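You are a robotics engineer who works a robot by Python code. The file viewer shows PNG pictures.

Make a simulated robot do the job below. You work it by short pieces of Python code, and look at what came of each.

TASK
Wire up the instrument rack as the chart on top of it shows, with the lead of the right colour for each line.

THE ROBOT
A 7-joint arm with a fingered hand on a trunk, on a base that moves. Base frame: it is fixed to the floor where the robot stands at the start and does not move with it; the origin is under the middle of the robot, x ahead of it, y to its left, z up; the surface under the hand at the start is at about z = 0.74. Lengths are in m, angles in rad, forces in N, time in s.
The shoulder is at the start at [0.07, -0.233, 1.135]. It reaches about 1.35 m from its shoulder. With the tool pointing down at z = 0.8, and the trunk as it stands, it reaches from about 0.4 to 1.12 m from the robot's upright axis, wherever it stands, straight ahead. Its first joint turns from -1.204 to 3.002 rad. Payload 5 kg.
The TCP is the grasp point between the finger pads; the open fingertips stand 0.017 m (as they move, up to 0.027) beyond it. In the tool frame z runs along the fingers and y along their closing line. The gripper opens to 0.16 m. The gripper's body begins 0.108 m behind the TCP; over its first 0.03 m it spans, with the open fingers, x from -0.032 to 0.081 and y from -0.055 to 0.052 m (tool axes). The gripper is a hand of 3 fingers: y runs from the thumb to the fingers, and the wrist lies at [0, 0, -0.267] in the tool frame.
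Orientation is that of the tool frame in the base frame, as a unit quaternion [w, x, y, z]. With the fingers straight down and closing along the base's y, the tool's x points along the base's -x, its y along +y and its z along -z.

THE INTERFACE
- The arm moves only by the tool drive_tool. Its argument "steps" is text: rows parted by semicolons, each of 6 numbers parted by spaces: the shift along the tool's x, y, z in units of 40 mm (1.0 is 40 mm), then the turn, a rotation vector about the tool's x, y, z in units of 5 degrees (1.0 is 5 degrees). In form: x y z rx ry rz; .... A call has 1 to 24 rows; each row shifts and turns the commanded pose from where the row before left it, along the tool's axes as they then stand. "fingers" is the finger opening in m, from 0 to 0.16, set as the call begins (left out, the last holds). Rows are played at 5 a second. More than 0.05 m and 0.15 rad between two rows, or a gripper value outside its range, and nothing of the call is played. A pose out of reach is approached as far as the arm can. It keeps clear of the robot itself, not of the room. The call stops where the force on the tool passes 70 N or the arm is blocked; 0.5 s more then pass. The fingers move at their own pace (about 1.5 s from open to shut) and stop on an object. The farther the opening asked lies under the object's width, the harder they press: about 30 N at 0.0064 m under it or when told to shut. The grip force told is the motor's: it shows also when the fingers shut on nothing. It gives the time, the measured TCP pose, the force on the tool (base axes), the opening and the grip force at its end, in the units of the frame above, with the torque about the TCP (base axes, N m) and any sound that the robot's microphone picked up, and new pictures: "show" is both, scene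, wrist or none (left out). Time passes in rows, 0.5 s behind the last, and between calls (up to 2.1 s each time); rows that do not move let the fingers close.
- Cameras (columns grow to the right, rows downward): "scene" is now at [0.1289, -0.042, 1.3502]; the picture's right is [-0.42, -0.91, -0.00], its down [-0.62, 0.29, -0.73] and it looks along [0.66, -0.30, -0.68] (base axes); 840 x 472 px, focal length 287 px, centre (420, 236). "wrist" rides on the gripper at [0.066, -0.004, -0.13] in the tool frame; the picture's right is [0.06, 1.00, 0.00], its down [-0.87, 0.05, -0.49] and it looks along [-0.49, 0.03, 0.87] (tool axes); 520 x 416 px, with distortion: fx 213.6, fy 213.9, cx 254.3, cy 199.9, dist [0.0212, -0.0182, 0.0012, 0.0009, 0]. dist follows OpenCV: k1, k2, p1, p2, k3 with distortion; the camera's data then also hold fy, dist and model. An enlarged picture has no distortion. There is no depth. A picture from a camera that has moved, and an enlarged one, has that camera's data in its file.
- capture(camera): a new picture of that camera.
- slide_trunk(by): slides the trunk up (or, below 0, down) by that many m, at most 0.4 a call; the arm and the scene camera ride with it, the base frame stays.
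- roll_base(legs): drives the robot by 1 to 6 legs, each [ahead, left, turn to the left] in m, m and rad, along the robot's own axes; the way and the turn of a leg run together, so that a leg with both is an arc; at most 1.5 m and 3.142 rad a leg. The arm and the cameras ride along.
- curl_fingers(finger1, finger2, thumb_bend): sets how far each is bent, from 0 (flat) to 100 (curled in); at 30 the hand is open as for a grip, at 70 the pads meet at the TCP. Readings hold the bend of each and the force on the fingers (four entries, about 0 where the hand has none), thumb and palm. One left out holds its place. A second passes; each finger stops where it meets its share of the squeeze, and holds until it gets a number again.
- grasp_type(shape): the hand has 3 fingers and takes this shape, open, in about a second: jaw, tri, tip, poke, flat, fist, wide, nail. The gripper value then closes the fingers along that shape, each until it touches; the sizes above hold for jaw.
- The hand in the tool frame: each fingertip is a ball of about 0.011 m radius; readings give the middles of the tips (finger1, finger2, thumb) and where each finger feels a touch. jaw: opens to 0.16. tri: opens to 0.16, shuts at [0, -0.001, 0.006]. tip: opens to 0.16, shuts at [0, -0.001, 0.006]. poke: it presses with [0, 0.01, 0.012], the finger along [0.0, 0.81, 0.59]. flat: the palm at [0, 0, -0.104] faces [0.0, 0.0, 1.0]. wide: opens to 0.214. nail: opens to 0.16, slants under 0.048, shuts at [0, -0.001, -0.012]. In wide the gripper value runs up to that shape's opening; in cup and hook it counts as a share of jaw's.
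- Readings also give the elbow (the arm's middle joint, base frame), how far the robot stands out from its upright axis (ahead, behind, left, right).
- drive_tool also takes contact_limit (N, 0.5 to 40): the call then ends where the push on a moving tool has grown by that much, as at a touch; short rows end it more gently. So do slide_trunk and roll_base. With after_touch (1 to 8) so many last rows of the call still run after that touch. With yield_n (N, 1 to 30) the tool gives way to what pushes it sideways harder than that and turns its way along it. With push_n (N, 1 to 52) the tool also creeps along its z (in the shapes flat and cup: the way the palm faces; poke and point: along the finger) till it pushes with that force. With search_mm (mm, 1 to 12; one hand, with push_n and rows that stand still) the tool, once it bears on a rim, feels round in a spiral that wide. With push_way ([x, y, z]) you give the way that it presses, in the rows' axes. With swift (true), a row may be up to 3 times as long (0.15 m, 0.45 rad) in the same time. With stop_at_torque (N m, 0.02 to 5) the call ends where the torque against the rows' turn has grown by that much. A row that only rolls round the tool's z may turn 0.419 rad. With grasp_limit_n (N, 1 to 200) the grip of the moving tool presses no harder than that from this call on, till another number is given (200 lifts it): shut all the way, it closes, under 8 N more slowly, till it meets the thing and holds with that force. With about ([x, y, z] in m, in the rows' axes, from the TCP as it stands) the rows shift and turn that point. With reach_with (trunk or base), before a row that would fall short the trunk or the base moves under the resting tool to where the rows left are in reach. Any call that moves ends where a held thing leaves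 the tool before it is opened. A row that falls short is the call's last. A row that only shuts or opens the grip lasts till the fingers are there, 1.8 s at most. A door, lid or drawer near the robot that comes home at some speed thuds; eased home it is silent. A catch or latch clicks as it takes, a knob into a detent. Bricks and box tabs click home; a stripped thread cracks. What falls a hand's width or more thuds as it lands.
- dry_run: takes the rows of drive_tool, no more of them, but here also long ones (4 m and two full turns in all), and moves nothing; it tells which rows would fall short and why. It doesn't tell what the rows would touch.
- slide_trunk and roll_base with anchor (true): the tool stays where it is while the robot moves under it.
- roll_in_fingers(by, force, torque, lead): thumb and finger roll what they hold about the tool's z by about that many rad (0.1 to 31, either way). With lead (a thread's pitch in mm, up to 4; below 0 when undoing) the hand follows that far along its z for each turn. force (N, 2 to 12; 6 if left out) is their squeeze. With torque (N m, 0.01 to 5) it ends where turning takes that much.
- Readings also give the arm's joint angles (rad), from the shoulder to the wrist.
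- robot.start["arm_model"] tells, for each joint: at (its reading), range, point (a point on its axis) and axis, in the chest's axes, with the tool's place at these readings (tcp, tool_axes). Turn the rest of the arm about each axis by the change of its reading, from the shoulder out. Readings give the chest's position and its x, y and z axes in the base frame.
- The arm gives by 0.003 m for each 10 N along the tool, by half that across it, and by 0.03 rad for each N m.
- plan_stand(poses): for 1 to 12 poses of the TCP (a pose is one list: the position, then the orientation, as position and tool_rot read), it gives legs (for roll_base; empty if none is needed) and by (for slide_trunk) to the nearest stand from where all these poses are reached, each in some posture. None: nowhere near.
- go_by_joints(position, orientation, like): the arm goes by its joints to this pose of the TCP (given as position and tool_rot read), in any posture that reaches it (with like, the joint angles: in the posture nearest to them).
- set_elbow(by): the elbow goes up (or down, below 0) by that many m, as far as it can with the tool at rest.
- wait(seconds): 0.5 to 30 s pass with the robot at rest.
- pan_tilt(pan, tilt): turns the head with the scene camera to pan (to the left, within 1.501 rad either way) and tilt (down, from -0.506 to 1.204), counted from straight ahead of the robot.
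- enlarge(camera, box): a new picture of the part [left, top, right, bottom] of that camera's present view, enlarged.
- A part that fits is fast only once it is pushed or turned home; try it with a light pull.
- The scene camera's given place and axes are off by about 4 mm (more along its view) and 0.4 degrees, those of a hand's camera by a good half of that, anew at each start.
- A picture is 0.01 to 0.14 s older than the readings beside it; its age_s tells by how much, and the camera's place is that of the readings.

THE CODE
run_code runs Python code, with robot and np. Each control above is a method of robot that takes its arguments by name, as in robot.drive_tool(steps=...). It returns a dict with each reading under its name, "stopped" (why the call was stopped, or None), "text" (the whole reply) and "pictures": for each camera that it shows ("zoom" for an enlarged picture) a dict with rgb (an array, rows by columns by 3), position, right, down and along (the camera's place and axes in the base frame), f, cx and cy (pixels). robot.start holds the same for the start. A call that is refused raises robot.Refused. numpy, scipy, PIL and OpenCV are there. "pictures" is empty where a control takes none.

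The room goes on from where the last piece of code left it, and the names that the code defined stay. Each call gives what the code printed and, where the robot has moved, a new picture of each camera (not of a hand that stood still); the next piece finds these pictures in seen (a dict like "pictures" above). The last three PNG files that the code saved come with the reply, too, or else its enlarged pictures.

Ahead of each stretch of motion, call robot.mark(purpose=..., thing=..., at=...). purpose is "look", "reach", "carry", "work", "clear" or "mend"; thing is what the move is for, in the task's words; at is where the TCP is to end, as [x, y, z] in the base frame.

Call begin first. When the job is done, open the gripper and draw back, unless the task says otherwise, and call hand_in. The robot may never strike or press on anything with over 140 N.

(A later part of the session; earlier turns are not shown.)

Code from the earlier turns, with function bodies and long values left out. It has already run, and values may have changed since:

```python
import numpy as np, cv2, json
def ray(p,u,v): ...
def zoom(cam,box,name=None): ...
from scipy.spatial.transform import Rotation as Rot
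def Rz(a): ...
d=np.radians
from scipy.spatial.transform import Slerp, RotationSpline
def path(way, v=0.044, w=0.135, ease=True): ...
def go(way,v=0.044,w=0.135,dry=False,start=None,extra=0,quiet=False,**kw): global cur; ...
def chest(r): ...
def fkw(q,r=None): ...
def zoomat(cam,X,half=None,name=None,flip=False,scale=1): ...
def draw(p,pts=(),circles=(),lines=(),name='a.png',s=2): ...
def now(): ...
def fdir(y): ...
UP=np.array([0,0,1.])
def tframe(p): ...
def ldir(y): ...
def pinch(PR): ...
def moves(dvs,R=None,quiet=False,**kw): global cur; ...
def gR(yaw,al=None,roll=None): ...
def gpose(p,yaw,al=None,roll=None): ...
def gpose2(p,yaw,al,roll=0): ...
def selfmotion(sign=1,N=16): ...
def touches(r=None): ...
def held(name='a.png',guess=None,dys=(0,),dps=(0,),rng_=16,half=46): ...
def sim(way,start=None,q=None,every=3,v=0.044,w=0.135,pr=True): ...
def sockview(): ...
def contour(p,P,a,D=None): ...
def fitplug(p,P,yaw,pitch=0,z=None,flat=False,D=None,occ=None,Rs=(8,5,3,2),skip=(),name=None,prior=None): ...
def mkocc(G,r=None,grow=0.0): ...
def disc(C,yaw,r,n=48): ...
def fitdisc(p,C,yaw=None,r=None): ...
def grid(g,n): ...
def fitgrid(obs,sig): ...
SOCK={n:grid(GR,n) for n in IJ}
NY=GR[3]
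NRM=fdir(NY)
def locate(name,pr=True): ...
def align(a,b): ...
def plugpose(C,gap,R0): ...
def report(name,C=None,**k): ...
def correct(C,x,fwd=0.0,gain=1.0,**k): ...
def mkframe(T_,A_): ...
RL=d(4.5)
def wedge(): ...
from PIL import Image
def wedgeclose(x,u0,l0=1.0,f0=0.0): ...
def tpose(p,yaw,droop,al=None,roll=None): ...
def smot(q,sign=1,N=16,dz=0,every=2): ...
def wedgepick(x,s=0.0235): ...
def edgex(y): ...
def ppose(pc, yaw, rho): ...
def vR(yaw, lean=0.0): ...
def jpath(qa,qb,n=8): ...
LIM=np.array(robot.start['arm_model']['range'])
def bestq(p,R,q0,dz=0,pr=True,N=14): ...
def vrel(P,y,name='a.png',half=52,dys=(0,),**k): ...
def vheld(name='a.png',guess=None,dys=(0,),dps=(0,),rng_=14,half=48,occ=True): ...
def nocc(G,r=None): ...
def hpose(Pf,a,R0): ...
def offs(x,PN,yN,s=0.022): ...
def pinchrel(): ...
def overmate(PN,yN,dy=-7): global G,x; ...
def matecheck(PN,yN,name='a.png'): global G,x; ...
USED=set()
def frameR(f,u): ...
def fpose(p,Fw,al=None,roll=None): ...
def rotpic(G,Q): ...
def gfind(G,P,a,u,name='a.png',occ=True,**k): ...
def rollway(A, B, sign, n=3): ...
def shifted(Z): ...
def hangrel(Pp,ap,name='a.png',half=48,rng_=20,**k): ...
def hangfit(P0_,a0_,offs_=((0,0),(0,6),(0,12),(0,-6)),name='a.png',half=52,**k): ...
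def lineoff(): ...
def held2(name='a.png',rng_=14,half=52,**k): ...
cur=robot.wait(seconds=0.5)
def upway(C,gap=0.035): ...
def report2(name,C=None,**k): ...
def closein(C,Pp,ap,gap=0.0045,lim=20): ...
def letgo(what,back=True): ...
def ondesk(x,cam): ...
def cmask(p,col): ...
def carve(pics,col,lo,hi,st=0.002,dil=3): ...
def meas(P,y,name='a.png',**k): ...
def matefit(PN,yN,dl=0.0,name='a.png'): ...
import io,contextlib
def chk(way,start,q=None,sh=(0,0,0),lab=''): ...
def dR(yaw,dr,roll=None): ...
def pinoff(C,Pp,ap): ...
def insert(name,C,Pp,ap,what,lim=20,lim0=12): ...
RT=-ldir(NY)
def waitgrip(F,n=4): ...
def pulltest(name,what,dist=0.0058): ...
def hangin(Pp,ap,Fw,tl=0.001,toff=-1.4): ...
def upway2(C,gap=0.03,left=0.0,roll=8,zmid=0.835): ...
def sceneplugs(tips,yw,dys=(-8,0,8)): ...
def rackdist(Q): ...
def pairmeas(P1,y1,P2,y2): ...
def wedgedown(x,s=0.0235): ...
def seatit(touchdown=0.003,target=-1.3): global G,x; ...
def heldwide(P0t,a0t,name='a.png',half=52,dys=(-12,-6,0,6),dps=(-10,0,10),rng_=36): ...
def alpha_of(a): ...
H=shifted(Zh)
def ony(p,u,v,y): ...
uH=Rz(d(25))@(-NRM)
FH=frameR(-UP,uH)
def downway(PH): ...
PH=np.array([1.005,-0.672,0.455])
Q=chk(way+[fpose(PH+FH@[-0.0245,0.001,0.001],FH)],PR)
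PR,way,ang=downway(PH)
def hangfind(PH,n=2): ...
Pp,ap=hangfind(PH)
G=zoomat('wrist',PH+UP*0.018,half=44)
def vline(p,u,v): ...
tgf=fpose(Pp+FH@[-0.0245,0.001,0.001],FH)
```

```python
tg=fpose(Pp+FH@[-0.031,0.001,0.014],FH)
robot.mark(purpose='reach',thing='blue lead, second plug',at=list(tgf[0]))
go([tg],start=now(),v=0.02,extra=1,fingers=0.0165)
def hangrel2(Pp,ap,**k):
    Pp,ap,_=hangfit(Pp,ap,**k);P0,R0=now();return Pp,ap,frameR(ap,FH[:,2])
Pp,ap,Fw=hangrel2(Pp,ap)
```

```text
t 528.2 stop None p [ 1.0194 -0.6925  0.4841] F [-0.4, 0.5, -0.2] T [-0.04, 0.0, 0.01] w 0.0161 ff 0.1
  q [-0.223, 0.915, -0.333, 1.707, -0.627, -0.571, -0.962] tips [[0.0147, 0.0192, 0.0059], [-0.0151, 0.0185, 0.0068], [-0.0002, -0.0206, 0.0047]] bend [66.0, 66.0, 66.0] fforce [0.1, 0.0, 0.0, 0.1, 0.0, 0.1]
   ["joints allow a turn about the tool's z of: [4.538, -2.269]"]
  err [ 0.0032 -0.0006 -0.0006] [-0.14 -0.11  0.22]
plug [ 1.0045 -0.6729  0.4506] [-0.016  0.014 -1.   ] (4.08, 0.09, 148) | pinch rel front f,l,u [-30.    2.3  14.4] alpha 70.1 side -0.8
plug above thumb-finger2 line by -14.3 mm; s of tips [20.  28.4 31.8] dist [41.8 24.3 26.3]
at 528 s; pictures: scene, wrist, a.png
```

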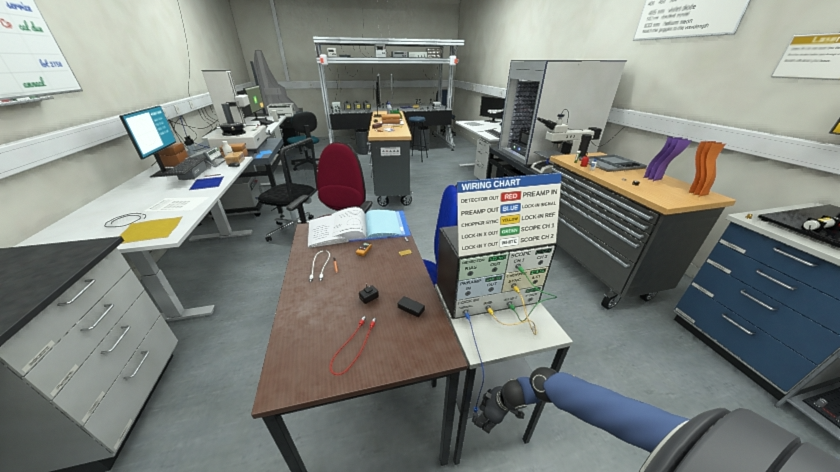

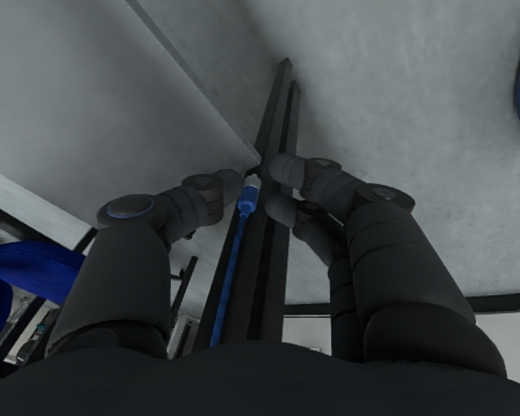

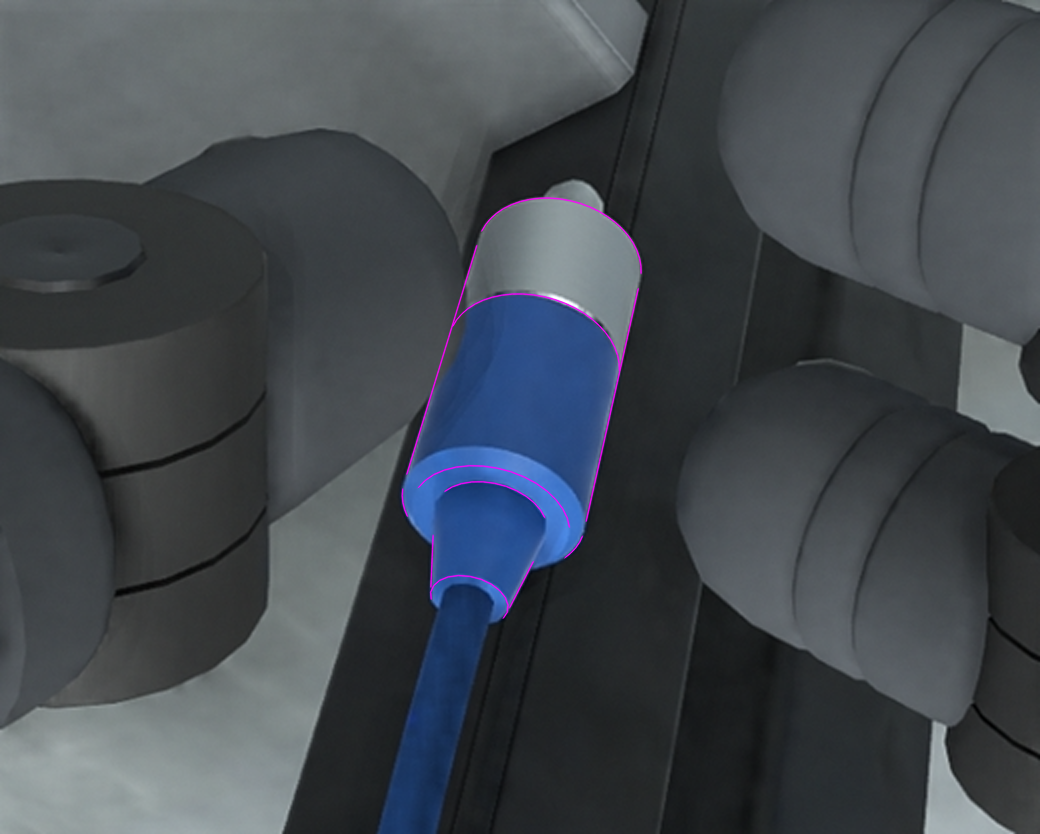

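```python
def hangin(Pp,ap,Fw,tl=0.001,toff=-1.8):
    v=Fw.T@(pinch(now())-Pp);dv=Fw@np.array([-0.0245-v[0],tl-v[1],(lineoff()-toff)*1e-3])
    moves([dv*0.25,dv*0.35,dv*0.25,dv*0.1,dv*0.05,0*UP],quiet=True);print(touches())
    return hangrel2(Pp,ap)
Pp,ap,Fw=hangin(Pp,ap,Fw)
```

```text
[None, None, None]
plug [ 1.0047 -0.674   0.4514] [-0.015  0.011 -1.   ] (4.35, 0.17, 159) | pinch rel front f,l,u [-24.3   2.4   0.6] alpha 70.1 side -0.9
plug above thumb-finger2 line by -0.6 mm; s of tips [14.2 22.6 26. ] dist [28.  17.5 24.3]
at 530 s; pictures: scene, wrist, a.png
```

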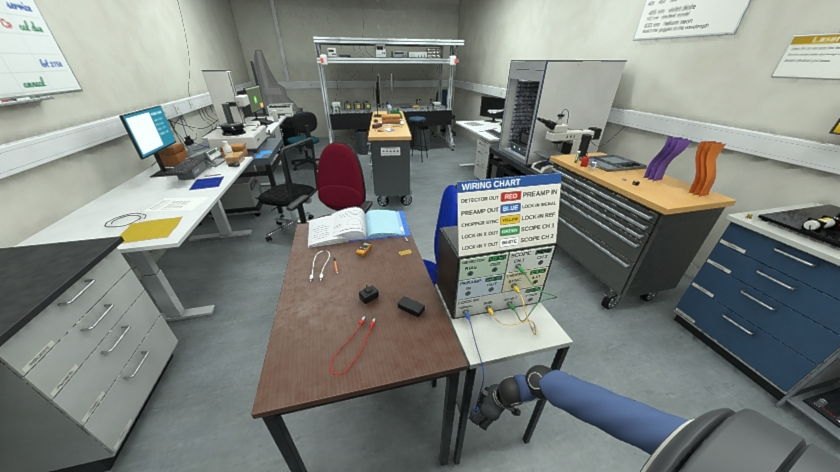

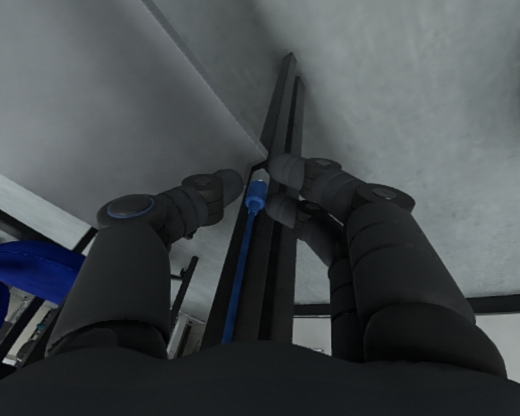

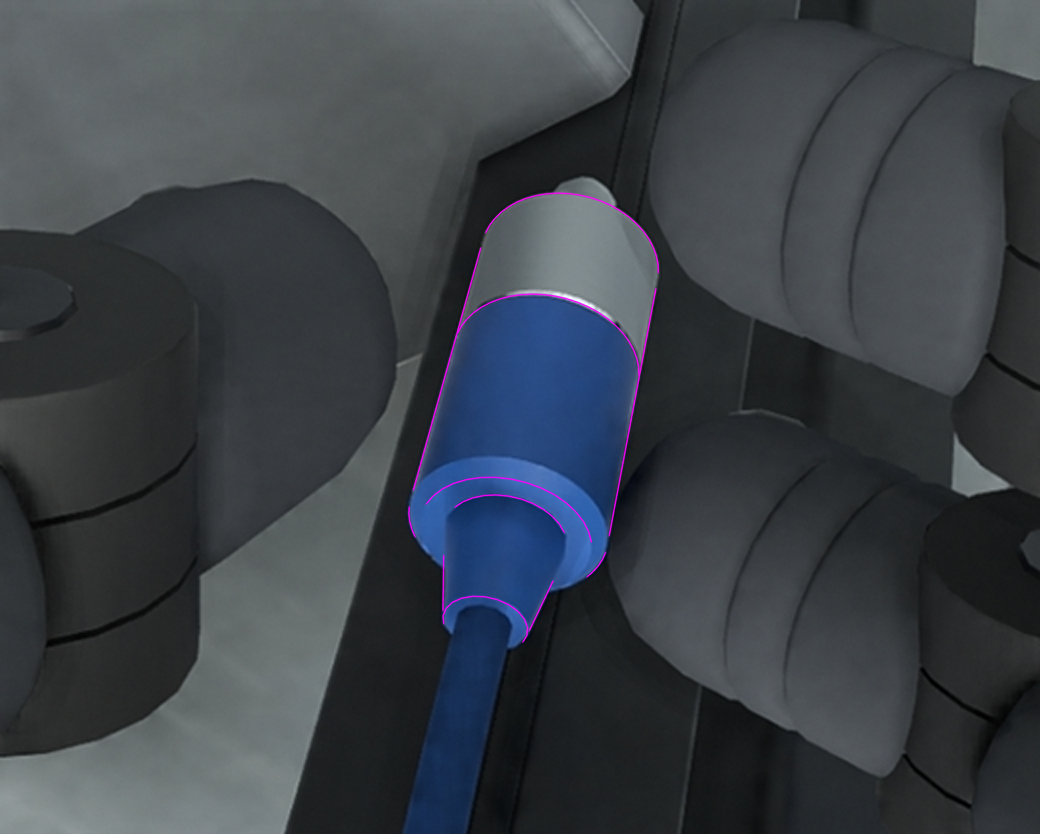

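```python
moves([0*UP,0*UP],fingers=0,grasp_limit_n=6,quiet=True)
moves([0*UP],fingers=0,grasp_limit_n=14)
Pp,ap=held2(rng_=24)
PR,way=upway2(SOCK['PREOUT'],left=0.02)
Q=chk(way,PR);go(way,start=PR,dry=True);print([w[0] for w in way])
```

```text
t 531.6 stop None p [ 1.0144 -0.6785  0.479 ] F [-0.4, 0.2, -0.4] T [0.0, 0.01, 0.0] w 0.0023 ff 14.3
  q [-0.19, 0.897, -0.346, 1.681, -0.635, -0.572, -0.972] tips [[0.0146, 0.0028, 0.0031], [-0.0156, 0.0157, 0.0069], [0.0011, -0.0108, 0.0038]] bend [73.0, 67.0, 71.0] fforce [0.1, 10.1, 0.0, 0.0, 11.0, 0.1]
   ['mean force: [0.16, -0.17, 0.01]', 'touch: [-, [-0.0114, 0.01, 0.0065], [-0.0045, -0.0034, 0.0055]]', "joints allow a turn about the tool's z of: [4.538, -2.269]"]
held P [-1.8  6.3 28.7] alpha 70.6 side 2.0 (2.3, 0.07, 69) chord 15.1, its middle over the axis 1.0
plug above thumb-finger2 line by -1.3 mm; s of tips [19.1 23.9 24.3] dist [23.8 13.4 18.2]
 rows 31 short 0.000 margins [0.31 0.84 2.13 0.2  0.85 1.31 1.06] end [-0.37  0.47  0.42  2.08 -0.28 -0.57  1.94]
31 rows: every row is in reach
fingertips at the last pose, as now bent (base frame): [[1.112, -0.528, 0.884], [1.133, -0.534, 0.86], [1.103, -0.532, 0.867]]
[array([ 1.0178, -0.7197,  0.5684]), array([ 1.0331, -0.7477,  0.725 ]), array([ 1.056 , -0.6947,  0.835 ]), array([ 1.0868, -0.5879,  0.8703]), array([ 1.1104, -0.5343,  0.8703])]
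at 532 s; pictures: scene, wrist, a.png
```

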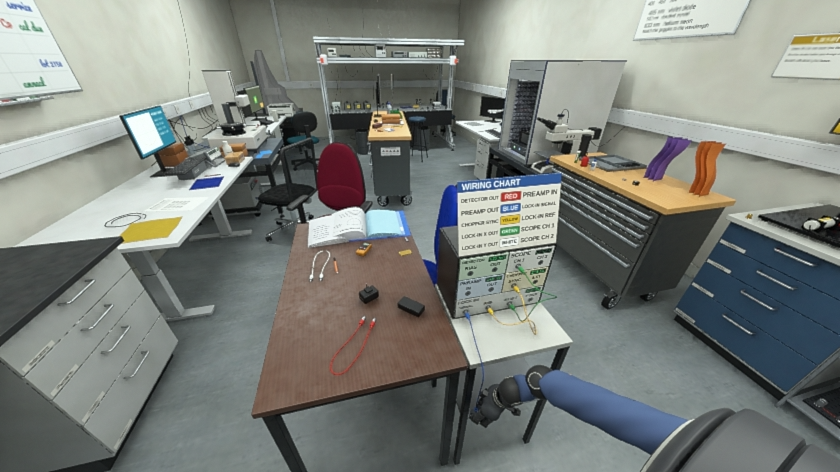

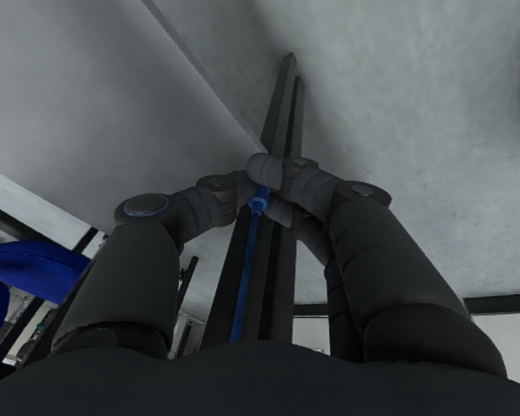

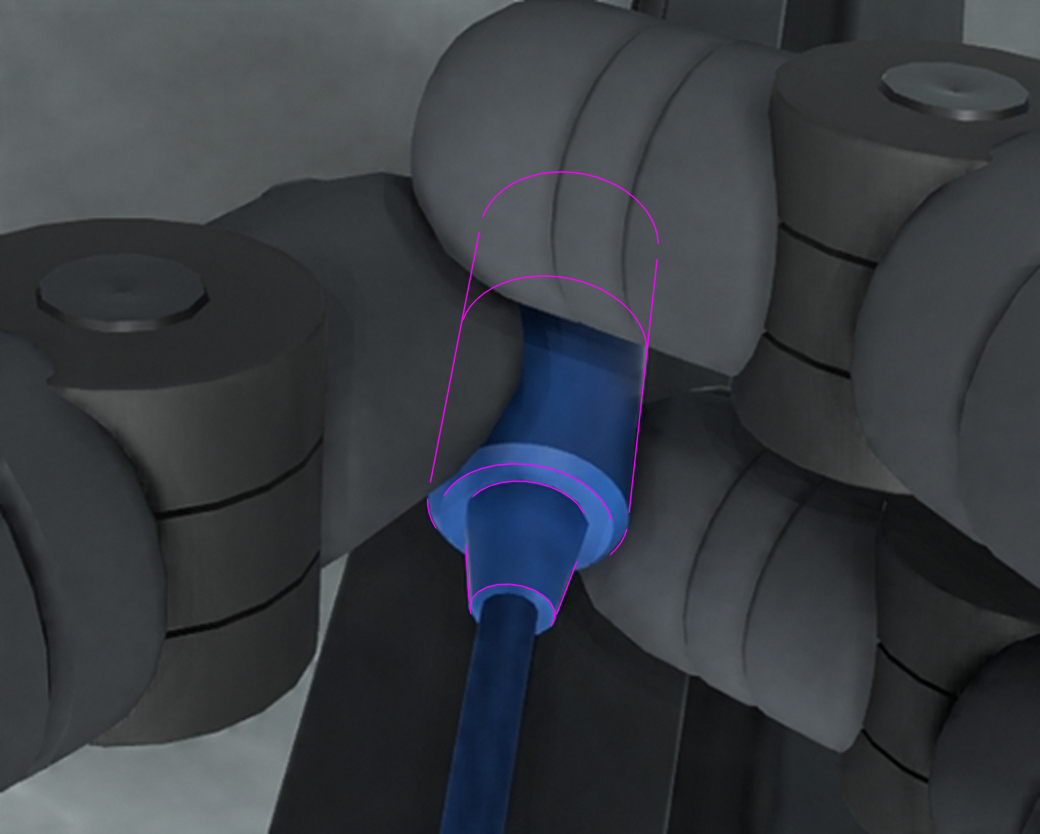

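```python
robot.mark(purpose='carry',thing='blue lead, second plug to PREAMP OUT',at=list(way[-1][0]+NRM*0.025))
go(way,start=now(),extra=1)
C,Pp,ap=report2('PREOUT',rng_=24)
Z=zoom('scene',[440,255,560,365],'b.png')
```

```text
t 540.2 stop None p [ 1.1114 -0.5359  0.8715] F [0.5, -0.3, 0.1] T [-0.01, 0.0, -0.01] w 0.0005 ff 14.3
  q [-0.375, 0.464, 0.435, 2.094, -0.288, -0.576, 1.936] tips [[0.0146, 0.0028, 0.0031], [-0.0148, 0.0174, 0.0068], [-0.0001, -0.0103, 0.0036]] bend [73.0, 66.0, 71.0] fforce [0.0, 9.4, 0.0, 0.1, 11.2, 0.0]
   ['touch: [-, [-0.0113, 0.0107, 0.0057], [-0.0031, -0.0019, 0.0052]]', "joints allow a turn about the tool's z of: [1.396, -5.411]"]
  err [ 0.001  -0.0016  0.0012] [ 0.05  0.15 -0.1 ]
sockets seen ['DETOUT', 'PREIN', 'EXT'] shift mm [ 0.5 -0.7  0.6] worst 0.7
held P [-1.1  6.6 29.9] alpha 69.1 side 5.4 (2.15, 0.16, 67) chord 15.0, its middle over the axis 2.8
plug above thumb-finger2 line by -2.3 mm; s of tips [19.2 25.8 25.1] dist [24.7 13.2 18.6]
pin tip rel socket: in -21.7 left 0.3 up 1.3 mm; yaw err 2.8 pitch 2.4
at 540 s; pictures: scene, wrist, a.png, b.png
```

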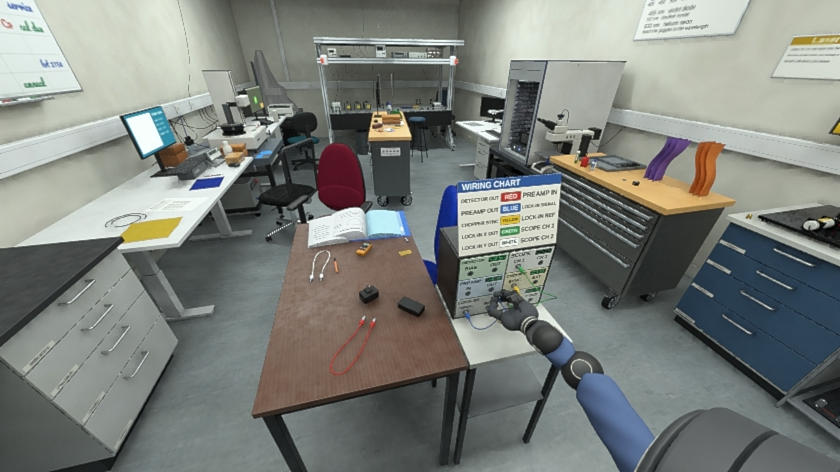

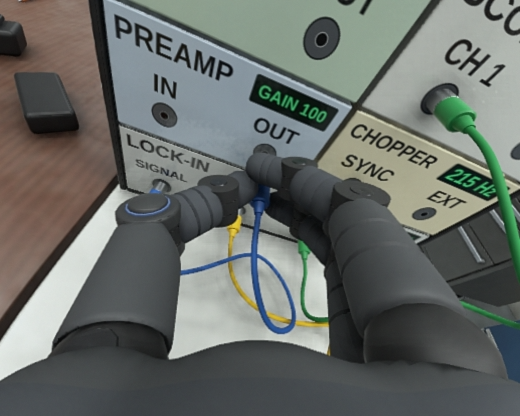

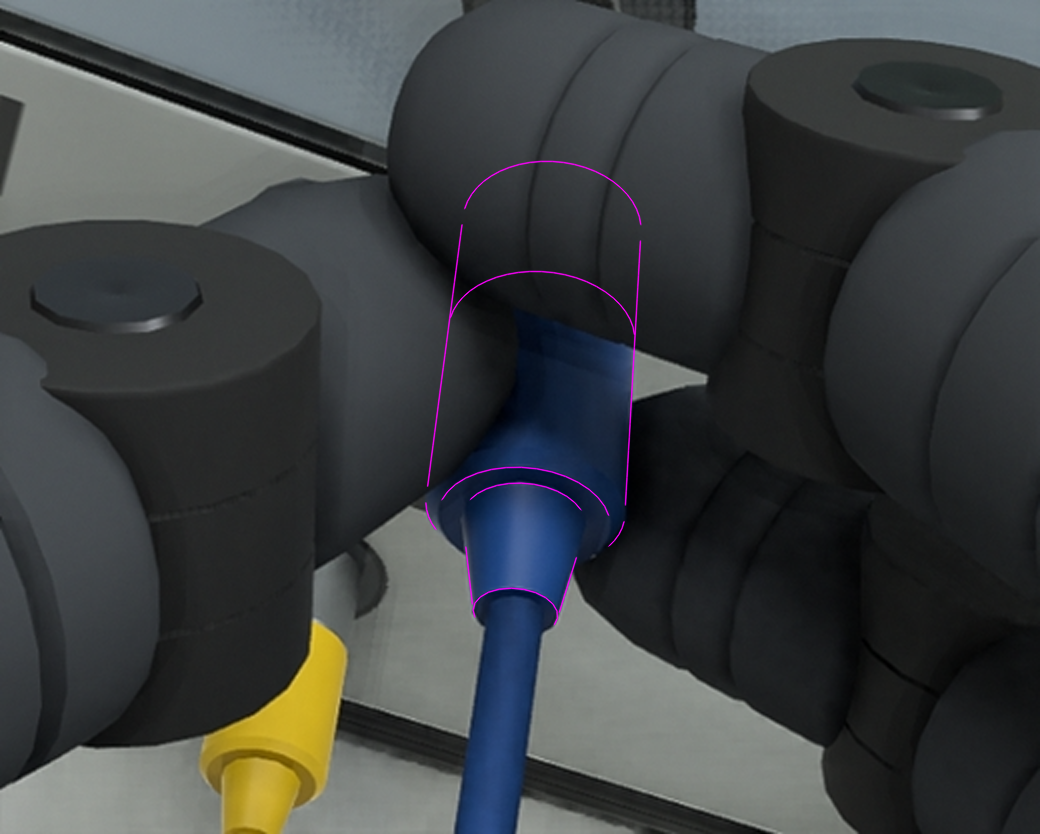

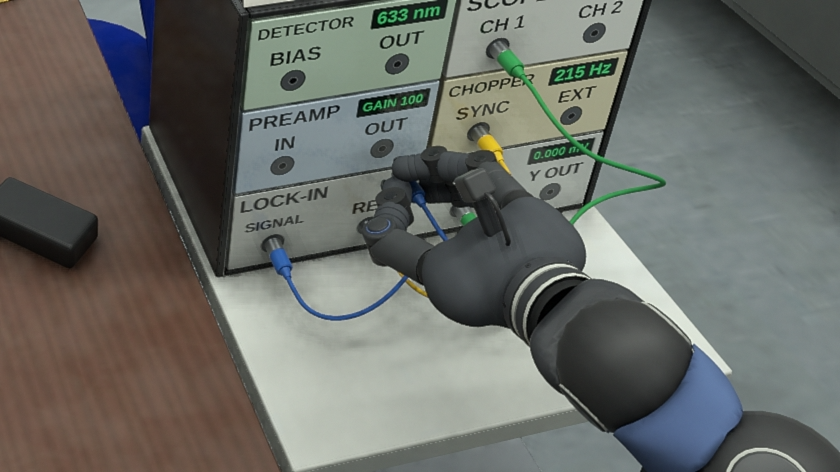

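```python
def insert2(name,C,Pp,ap,what,lim=22):
    PR=now();tg=plugpose(C,0.0145,PR[1])
    go([tg],start=PR,v=0.006,w=0.03,extra=1,fingers=0,grasp_limit_n=lim,quiet=True)
    C,Pp,ap=report2(name);g,lat=pinoff(C,Pp,ap);print('grip',cur['finger_force'])
    if np.linalg.norm(lat)>0.0013:
        if np.linalg.norm(lat)>0.005 or g<0.002:print('off');return C,Pp,ap
        a=max(g-0.003,0);moves([lat*0.55+NRM*a/2,lat*0.3+NRM*a/2,0*UP],quiet=True)
        C,Pp,ap=report2(name);g,lat=pinoff(C,Pp,ap)
        if np.linalg.norm(lat)>0.0016:print('still off');return C,Pp,ap
    if cur['finger_force']<lim-3 or not -3<lineoff()<1.5:print('grip doubtful');return C,Pp,ap
    robot.mark(purpose='work',thing='press '+what+' home',at=list(np.array(cur['position'])+NRM*(g+0.009)))
    n=int(round((g+0.0155)/0.0012))
    moves([NRM*0.0012+(lat*0.3 if i<2 else 0) for i in range(n)],contact_limit=16)
    return report2(name)
C,Pp,ap=insert2('PREOUT',C,Pp,ap,'the blue plug in PREAMP OUT')
```

```text
sockets seen ['DETOUT', 'PREIN', 'EXT'] shift mm [-0.6 -0.1  1.4] worst 0.9
held P [-0.7  6.6 29.1] alpha 69.2 side 6.1 (2.17, 0.21, 67) chord 15.2, its middle over the axis 2.7
plug above thumb-finger2 line by -1.8 mm; s of tips [17.7 25.3 23.5] dist [24.6 13.1 17.5]
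pin tip rel socket: in -5.3 left -1.0 up -0.8 mm; yaw err 0.8 pitch 0.0
grip 22.1
t 545.3 stop None p [ 1.1134 -0.5037  0.8717] F [-3.6, -10.7, -1.6] T [-0.11, 0.05, -0.03] w 0.0012 ff 22.0
  q [-0.286, 0.473, 0.398, 2.058, -0.288, -0.681, 1.944] tips [[0.0153, 0.0021, 0.0037], [-0.0148, 0.0174, 0.0068], [0.0, -0.0091, 0.0043]] bend [73.0, 67.0, 72.0] fforce [0.0, 17.0, 0.0, 0.0, 23.7, 0.0]
   ['touch: [-, [-0.0109, 0.0111, 0.0046], [-0.0014, -0.0014, 0.0052]]', "joints allow a turn about the tool's z of: [1.571, -5.585]", 'heard: snap']
sockets seen ['DETOUT', 'PREIN', 'EXT'] shift mm [ 0.2 -0.6  0.8] worst 0.7
held P [-1.4  5.5 28.3] alpha 70.8 side 7.4 (2.29, 0.22, 69) chord 15.7, its middle over the axis 3.5
plug above thumb-finger2 line by -1.9 mm; s of tips [16.9 24.7 22.2] dist [24.7 13.2 17.4]
pin tip rel socket: in 9.2 left -0.0 up -0.7 mm; yaw err 2.4 pitch -1.4
at 545 s; pictures: scene, wrist, a.png
```

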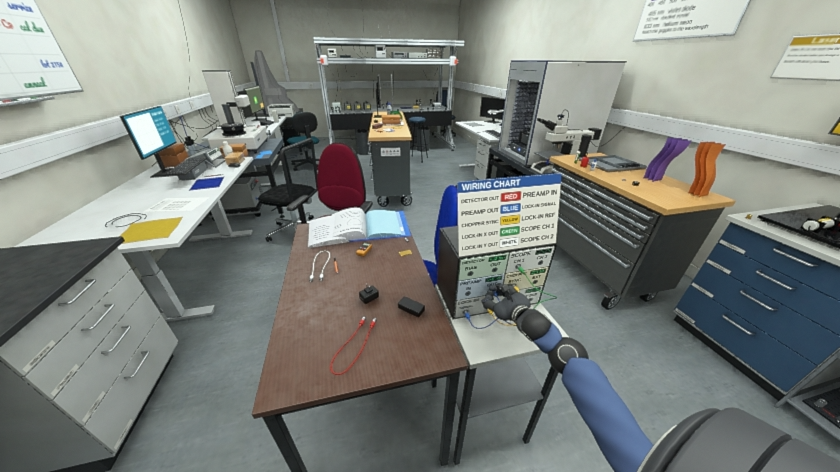

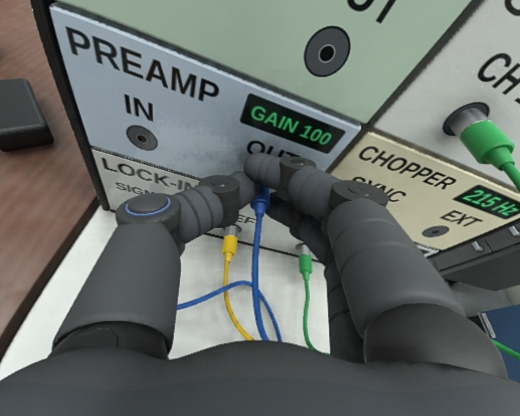

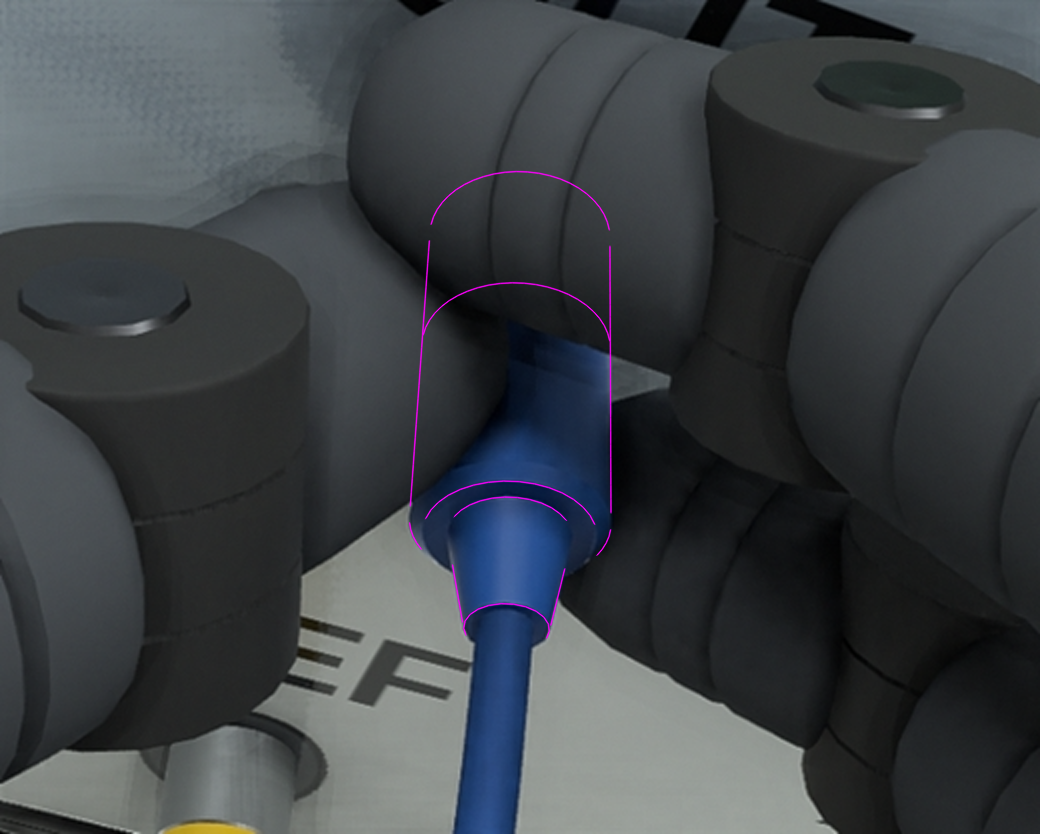

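```python
C,Pp,ap=pulltest('PREOUT','the blue plug in PREAMP OUT',0.0072)
USED.add('PREOUT')
(P1,y1),(P2,y2_)=sceneplugs(((0.662,-0.360),(0.698,-0.379)),65)
```

```text
t 546.5 stop None p [ 1.1127 -0.5053  0.8709] F [-1.1, 2.1, 0.1] T [-0.01, 0.04, 0.0] w 0.0007 ff 22.5
  q [-0.291, 0.469, 0.4, 2.061, -0.284, -0.675, 1.939] tips [[0.015, 0.0011, 0.0032], [-0.0148, 0.0174, 0.0068], [0.0, -0.0091, 0.0043]] bend [74.0, 67.0, 71.0] fforce [0.0, 14.9, 0.0, 0.1, 20.4, 0.0]
   ['mean force: [-1.08, 2.34, -0.85]', 'touch: [-, [-0.0116, 0.0109, 0.0064], [-0.0021, -0.0016, 0.0056]]', "joints allow a turn about the tool's z of: [1.396, -5.411]"]
sockets seen ['DETOUT', 'PREIN', 'EXT'] shift mm [ 1.4 -0.8 -0.3] worst 1.1
held P [-0.9  5.6 29.2] alpha 70.4 side 7.3 (2.13, 0.04, 67) chord 15.7, its middle over the axis 2.5
plug above thumb-finger2 line by -2.0 mm; s of tips [18.4 25.6 23.2] dist [24.7 13.3 17.3]
pin tip rel socket: in 9.2 left 0.1 up -0.6 mm; yaw err 2.2 pitch -1.0
[ 0.6565 -0.3658  0.7429] [ 0.6653 -0.3716  0.7462] 57.50233647157102 (4.34, 0.02, 160)
[ 0.6931 -0.3842  0.7413] [ 0.7017 -0.3914  0.7462] 60.05714316311623 (4.35, 0.02, 160)
at 547 s; pictures: scene, wrist, a.png, b.png
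```

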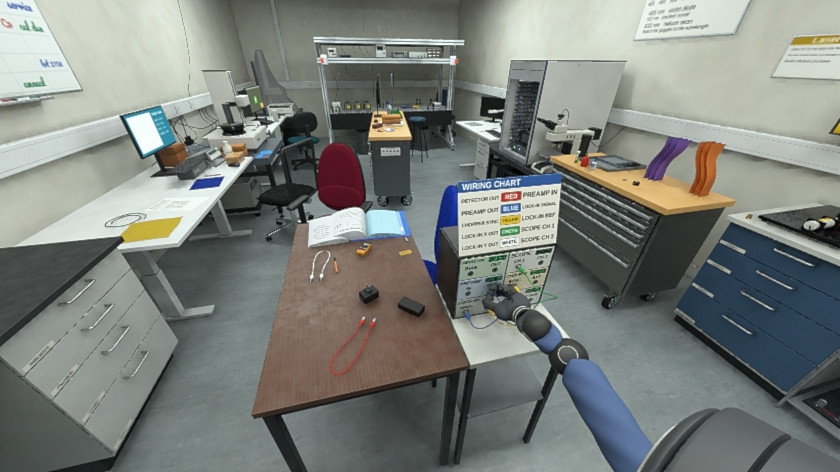

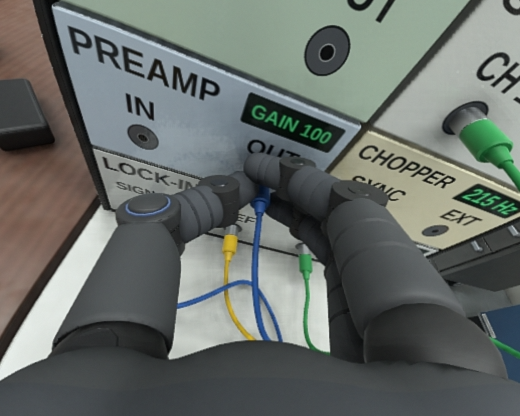

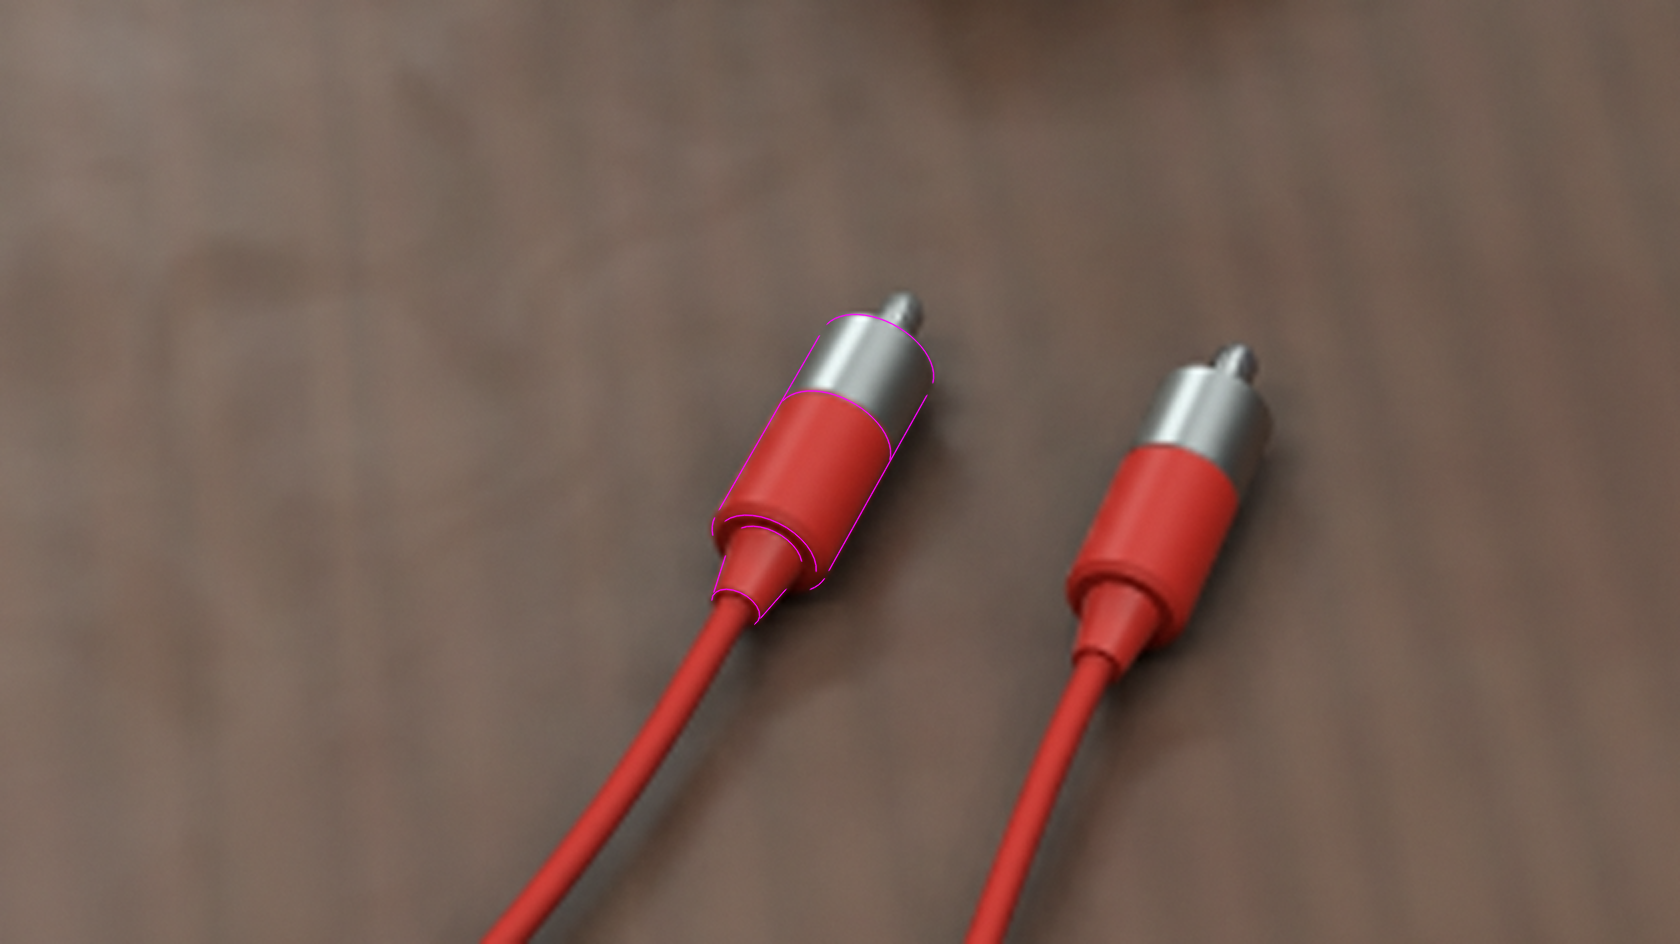

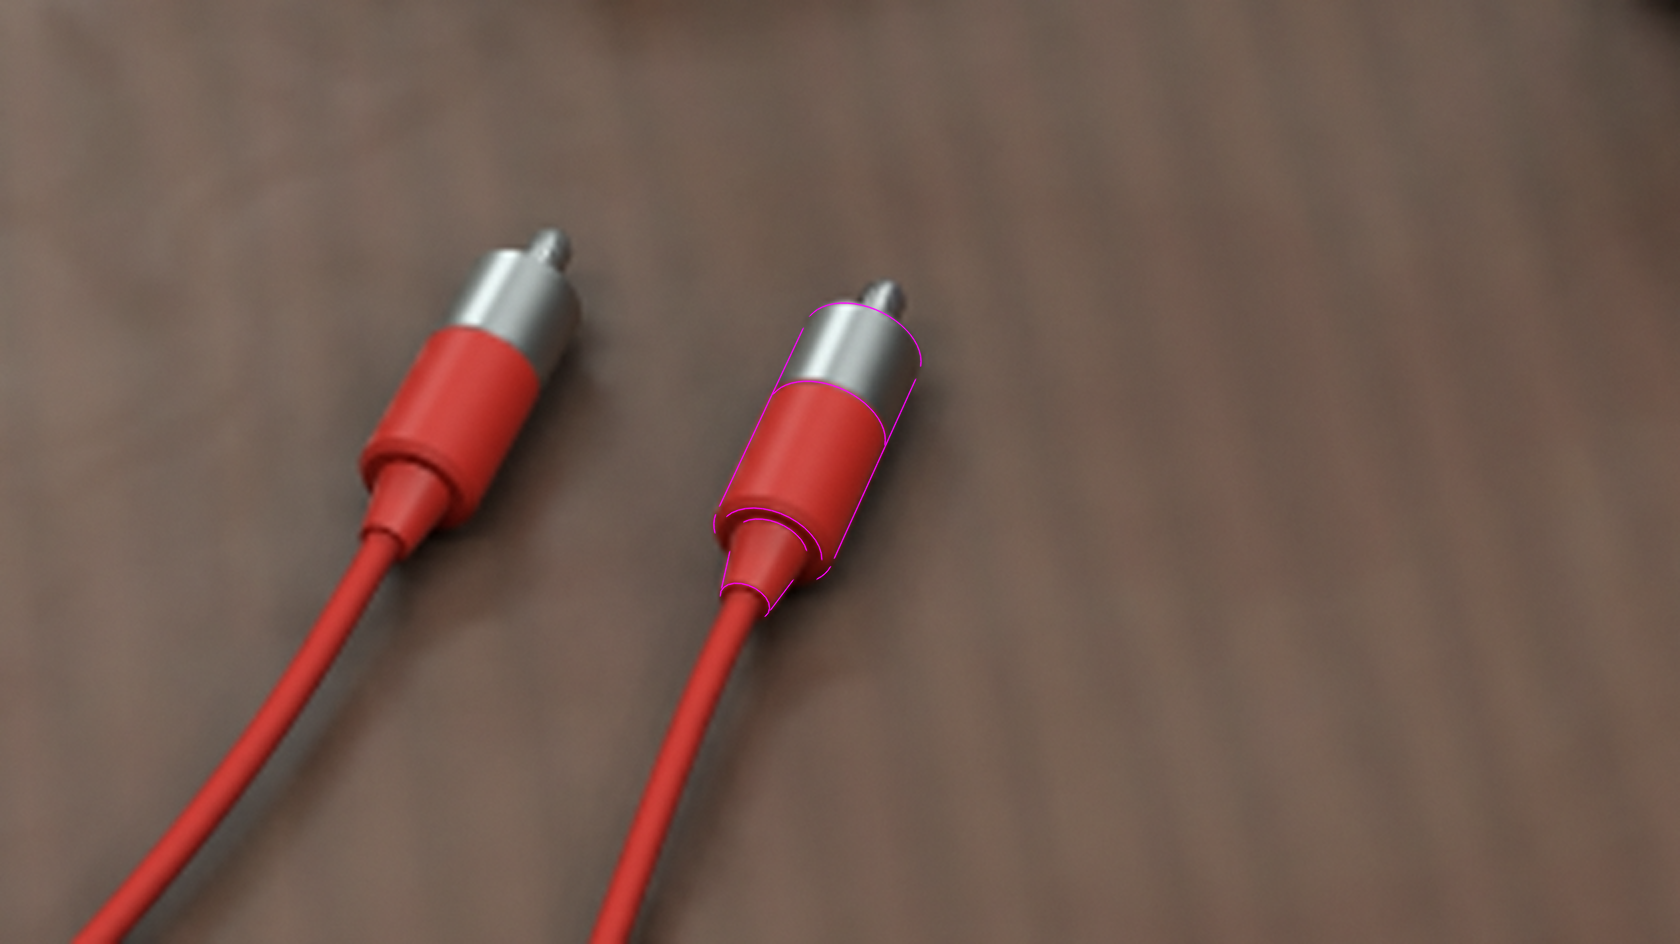

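```python
PR=now();hov=gpose(P1-0.058*fdir(y1)+0.030*UP+0.003*ldir(y1),y1)
S=Slerp([0,1],Rot.from_matrix([PR[1],hov[1]]))
way=[(PR[0]-0.02*NRM+0.022*UP,PR[1]),(PR[0]-0.075*NRM+0.055*UP-RT*0.01,PR[1]),(np.array([0.98,-0.595,0.94]),S(0.15).as_matrix()),(np.array([0.70,-0.52,0.88]),S(0.7).as_matrix()),(hov[0]-0.025*fdir(y1)+0.03*UP,S(0.97).as_matrix()),hov]
Q=chk(way+[gpose(P1-0.0235*fdir(y1)+0.005*UP,y1),gpose(P2-0.02*fdir(y2_)+0.02*UP,y2_-d(7))],PR);print(rackdist(Q));go(way,start=PR,dry=True)
for q in Q[-4:]:print(q.round(2),fkw(q)[2][[3,4,5]].round(3).tolist())
```

```text
rows 19 short 0.001 margins [0.73 0.   2.09 0.12 0.35 1.03 0.96] end [ 0.2  -0.35 -0.15  1.53  1.1  -0.21  0.75]
(np.float64(0.296), np.float64(0.857))
17 rows: would fall short: row 15 (row 15: the arm would meet the robot's body; short by 0.03 m and 0.017 rad; another posture of the arm reaches the last pose; with reach_with the robot looks for a place from which the rows are in reach)
fingertips at the last pose, as now bent (base frame): [[0.627, -0.41, 0.797], [0.648, -0.428, 0.777], [0.622, -0.413, 0.78]]
[ 0.17 -0.39 -0.23  1.58  1.1  -0.2   0.7 ] [[0.59, -1.098, 0.836], [0.428, -0.71, 0.91], [0.485, -0.637, 0.893]]
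[ 0.2  -0.37 -0.19  1.49  1.06 -0.2   0.77] [[0.603, -1.076, 0.834], [0.445, -0.683, 0.88], [0.501, -0.609, 0.863]]
[ 0.21 -0.35 -0.15  1.49  1.08 -0.2   0.77] [[0.611, -1.068, 0.833], [0.466, -0.67, 0.878], [0.526, -0.599, 0.862]]
[ 0.2  -0.35 -0.15  1.53  1.1  -0.21  0.75] [[0.612, -1.074, 0.831], [0.473, -0.675, 0.887], [0.535, -0.606, 0.871]]
at 547 s; pictures: scene, wrist
```

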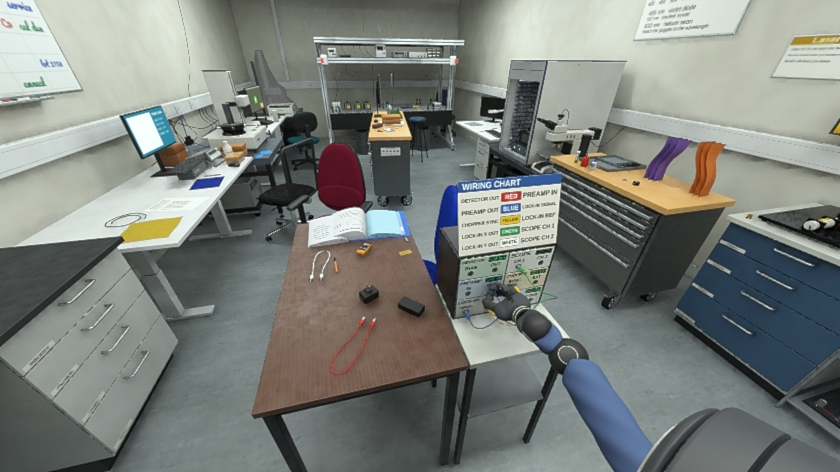

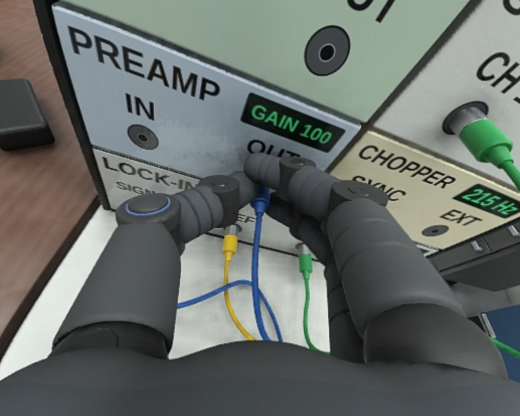

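```python
gp=gpose(P1-0.0235*fdir(y1)+0.005*UP,y1)
out=bestq(gp[0],gp[1],Q[-2],N=24)
```

```text
0.00 [ 0.38  0.01 -0.73  1.39  1.47 -0.64  1.04] [ 0.78 -0.96  0.83] r 0.37
0.00 [ 0.38  0.01 -0.73  1.39  1.47 -0.64  1.04] [ 0.78 -0.96  0.83] r 0.37
0.00 [ 0.38  0.01 -0.73  1.39  1.47 -0.64  1.04] [ 0.78 -0.96  0.83] r 0.37
0.00 [ 0.38  0.01 -0.73  1.39  1.47 -0.64  1.04] [ 0.78 -0.96  0.83] r 0.37
0.00 [ 0.38  0.01 -0.73  1.39  1.47 -0.64  1.04] [ 0.78 -0.96  0.83] r 0.37
0.00 [ 0.38  0.01 -0.73  1.39  1.47 -0.64  1.04] [ 0.78 -0.96  0.83] r 0.37
0.00 [ 0.38  0.01 -0.73  1.39  1.47 -0.64  1.04] [ 0.78 -0.96  0.83] r 0.37
0.00 [ 0.38  0.01 -0.73  1.39  1.47 -0.64  1.04] [ 0.78 -0.96  0.83] r 0.37
0.00 [ 0.38  0.01 -0.73  1.39  1.47 -0.64  1.04] [ 0.78 -0.96  0.83] r 0.37
0.08 [ 0.33 -0.05 -0.61  1.41  1.38 -0.54  0.99] [ 0.75 -0.99  0.82] r 0.33
0.21 [ 0.27 -0.17 -0.43  1.44  1.26 -0.4   0.92] [ 0.7  -1.02  0.82] r 0.27
0.11 [ 0.23 -0.29 -0.26  1.46  1.12 -0.27  0.83] [ 0.64 -1.06  0.82] r 0.23
0.00 [ 0.21 -0.4  -0.1   1.48  0.99 -0.17  0.75] [ 0.59 -1.08  0.84] r 0.21
0.00 [ 0.21 -0.4  -0.1   1.48  0.99 -0.17  0.74] [ 0.59 -1.08  0.84] r 0.21
0.00 [ 0.21 -0.4  -0.1   1.48  0.99 -0.17  0.74] [ 0.59 -1.08  0.84] r 0.21
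0.00 [ 0.21 -0.4  -0.1   1.48  0.99 -0.17  0.74] [ 0.59 -1.08  0.84] r 0.21
0.00 [ 0.21 -0.4  -0.1   1.48  0.99 -0.17  0.74] [ 0.59 -1.08  0.84] r 0.21
0.00 [ 0.21 -0.4  -0.1   1.48  0.99 -0.17  0.74] [ 0.59 -1.08  0.84] r 0.21
0.00 [ 0.21 -0.4  -0.1   1.48  0.99 -0.17  0.74] [ 0.59 -1.08  0.84] r 0.21
0.00 [ 0.21 -0.4  -0.1   1.48  0.99 -0.17  0.74] [ 0.59 -1.08  0.84] r 0.21
0.00 [ 0.21 -0.4  -0.1   1.48  0.99 -0.17  0.74] [ 0.59 -1.08  0.84] r 0.21
0.00 [ 0.21 -0.4  -0.1   1.48  0.99 -0.17  0.74] [ 0.59 -1.08  0.84] r 0.21
0.00 [ 0.21 -0.4  -0.1   1.48  0.99 -0.17  0.74] [ 0.59 -1.08  0.84] r 0.21
0.00 [ 0.21 -0.4  -0.1   1.48  0.99 -0.17  0.74] [ 0.59 -1.08  0.84] r 0.21
at 547 s; pictures: none, as the robot has not moved
```

```python
def chk2(way,start,sh,q=None,lab=''):
    with contextlib.redirect_stdout(io.StringIO()):Q=chk(way,start,q=q,sh=sh)
    sh=np.array(sh,float);ps,Rs=path([(start[0]+sh,start[1])]+[(p+sh,R) for p,R in way]);c=chest(cur)[0]
    e=max(np.linalg.norm(fkw(q)[0]-p) for q,p in zip(Q,ps[1:]));r=min(np.linalg.norm(fkw(q)[2][3][:2]-c[:2]) for q in Q)
    print(lab,'short %.3f'%e,'elbow r %.2f'%r,'margins',np.minimum(Q-LIM[:,0],LIM[:,1]-Q).min(0).round(2),'end',Q[-1].round(2));return Q
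pick=way+[gpose(P1-0.0235*fdir(y1)+0.005*UP,y1),gpose(P2-0.02*fdir(y2_)+0.02*UP,y2_-d(7))]
HELD0=dict(P=np.array([-0.0005,0.0064,0.0275]),a=np.array([0.35,0.12,0.929])/np.linalg.norm([0.35,0.12,0.929]))
def ppose0(C,gap,roll=8):
    R0=gR(NY,roll=RL+d(roll));R=align(R0@HELD0['a'],NRM)@R0;return C-NRM*gap-R@HELD0['P'],R
tgp=ppose0(SOCK['PREIN'],0.03)
def redout(tg):return [(np.array([0.69,-0.44,0.93]),dR(62,-5)),(np.array([0.71,-0.47,1.10]),dR(72,-12)),(np.array([0.74,-0.49,1.225]),dR(80,-15)),(np.array([0.83,-0.60,1.235]),dR(88,-15)),(np.array([0.89,-0.665,1.21]),dR(92,-15))],[(np.array([0.94,-0.68,1.06]),dR(92,-10)),(np.array([1.0,-0.675,0.92]),gR(NY,roll=RL+d(5))),(tg[0]-NRM*0.08+UP*0.015,tg[1]),tg]
for bx,by in ((-0.15,-0.1),(-0.2,-0.12),(-0.28,-0.1),(-0.3,-0.05),(-0.35,0)):
    sh=(-bx,-by,0);print(bx,by)
    Q=chk2(pick,PR,sh,lab=' pick');a_,b_=redout(tgp);Q=chk2(a_+b_,pick[-1],sh,q=Q[-1],lab=' carry')
```

```text
-0.15 -0.1
 pick short 0.000 elbow r 0.32 margins [0.88 0.38 1.99 0.35 0.29 1.02 0.85] end [ 0.34  0.02 -0.28  1.41  1.12 -0.54  1.  ]
 carry short 0.000 elbow r 0.37 margins [0.97 0.43 1.72 0.04 0.34 0.82 0.59] end [ 0.05  0.24  0.71  1.83 -0.71 -0.66  1.69]
-0.2 -0.12
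 pick short 0.000 elbow r 0.39 margins [0.91 0.5  1.97 0.41 0.3  1.02 0.85] end [ 0.37  0.13 -0.33  1.38  1.09 -0.64  1.11]
 carry short 0.000 elbow r 0.40 margins [1.02 0.55 1.67 0.13 0.37 0.87 0.66] end [ 0.09  0.3   0.74  1.72 -0.74 -0.62  1.69]
-0.28 -0.1
 pick short 0.000 elbow r 0.40 margins [0.84 0.59 1.88 0.43 0.4  1.05 0.83] end [ 0.29  0.22 -0.26  1.47  1.   -0.68  1.15]
 carry short 0.000 elbow r 0.43 margins [0.94 0.64 1.58 0.2  0.43 0.9  0.66] end [ 0.02  0.43  0.76  1.64 -0.78 -0.5   1.78]
-0.3 -0.05
 pick short 0.000 elbow r 0.33 margins [0.74 0.5  1.78 0.36 0.48 1.07 0.8 ] end [ 0.19  0.14 -0.11  1.6   0.94 -0.62  1.03]
 carry short 0.000 elbow r 0.37 margins [0.85 0.55 1.47 0.15 0.42 0.9  0.58] end [-0.07  0.44  0.83  1.69 -0.82 -0.45  1.83]
-0.35 0
 pick short 0.000 elbow r 0.28 margins [0.64 0.45 1.68 0.32 0.62 1.1  0.79] end [ 0.09  0.09  0.05  1.72  0.81 -0.6   0.98]
 carry short 0.000 elbow r 0.32 margins [0.7  0.5  1.34 0.14 0.49 0.93 0.55] end [-0.21  0.53  0.86  1.68 -0.8  -0.32  1.92]
at 547 s; pictures: none, as the robot has not moved
```

```python
letgo('blue plug in PREAMP OUT',back=False)
PR=now()
go([(PR[0]-0.02*NRM+0.022*UP,PR[1]),(PR[0]-0.075*NRM+0.058*UP-RT*0.01,PR[1])],start=PR,v=0.035,quiet=True)
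Z=zoom('scene',[440,255,560,365],'b.png');W=robot.capture(camera='wrist')['pictures']['wrist'];Image.fromarray(W['rgb']).save('a.png');print(cur['contact_force'],touches())
```

```text
[-1.0, 0.9, -0.4] [None, None, None]
at 549 s; pictures: scene, wrist, b.png, a.png
```

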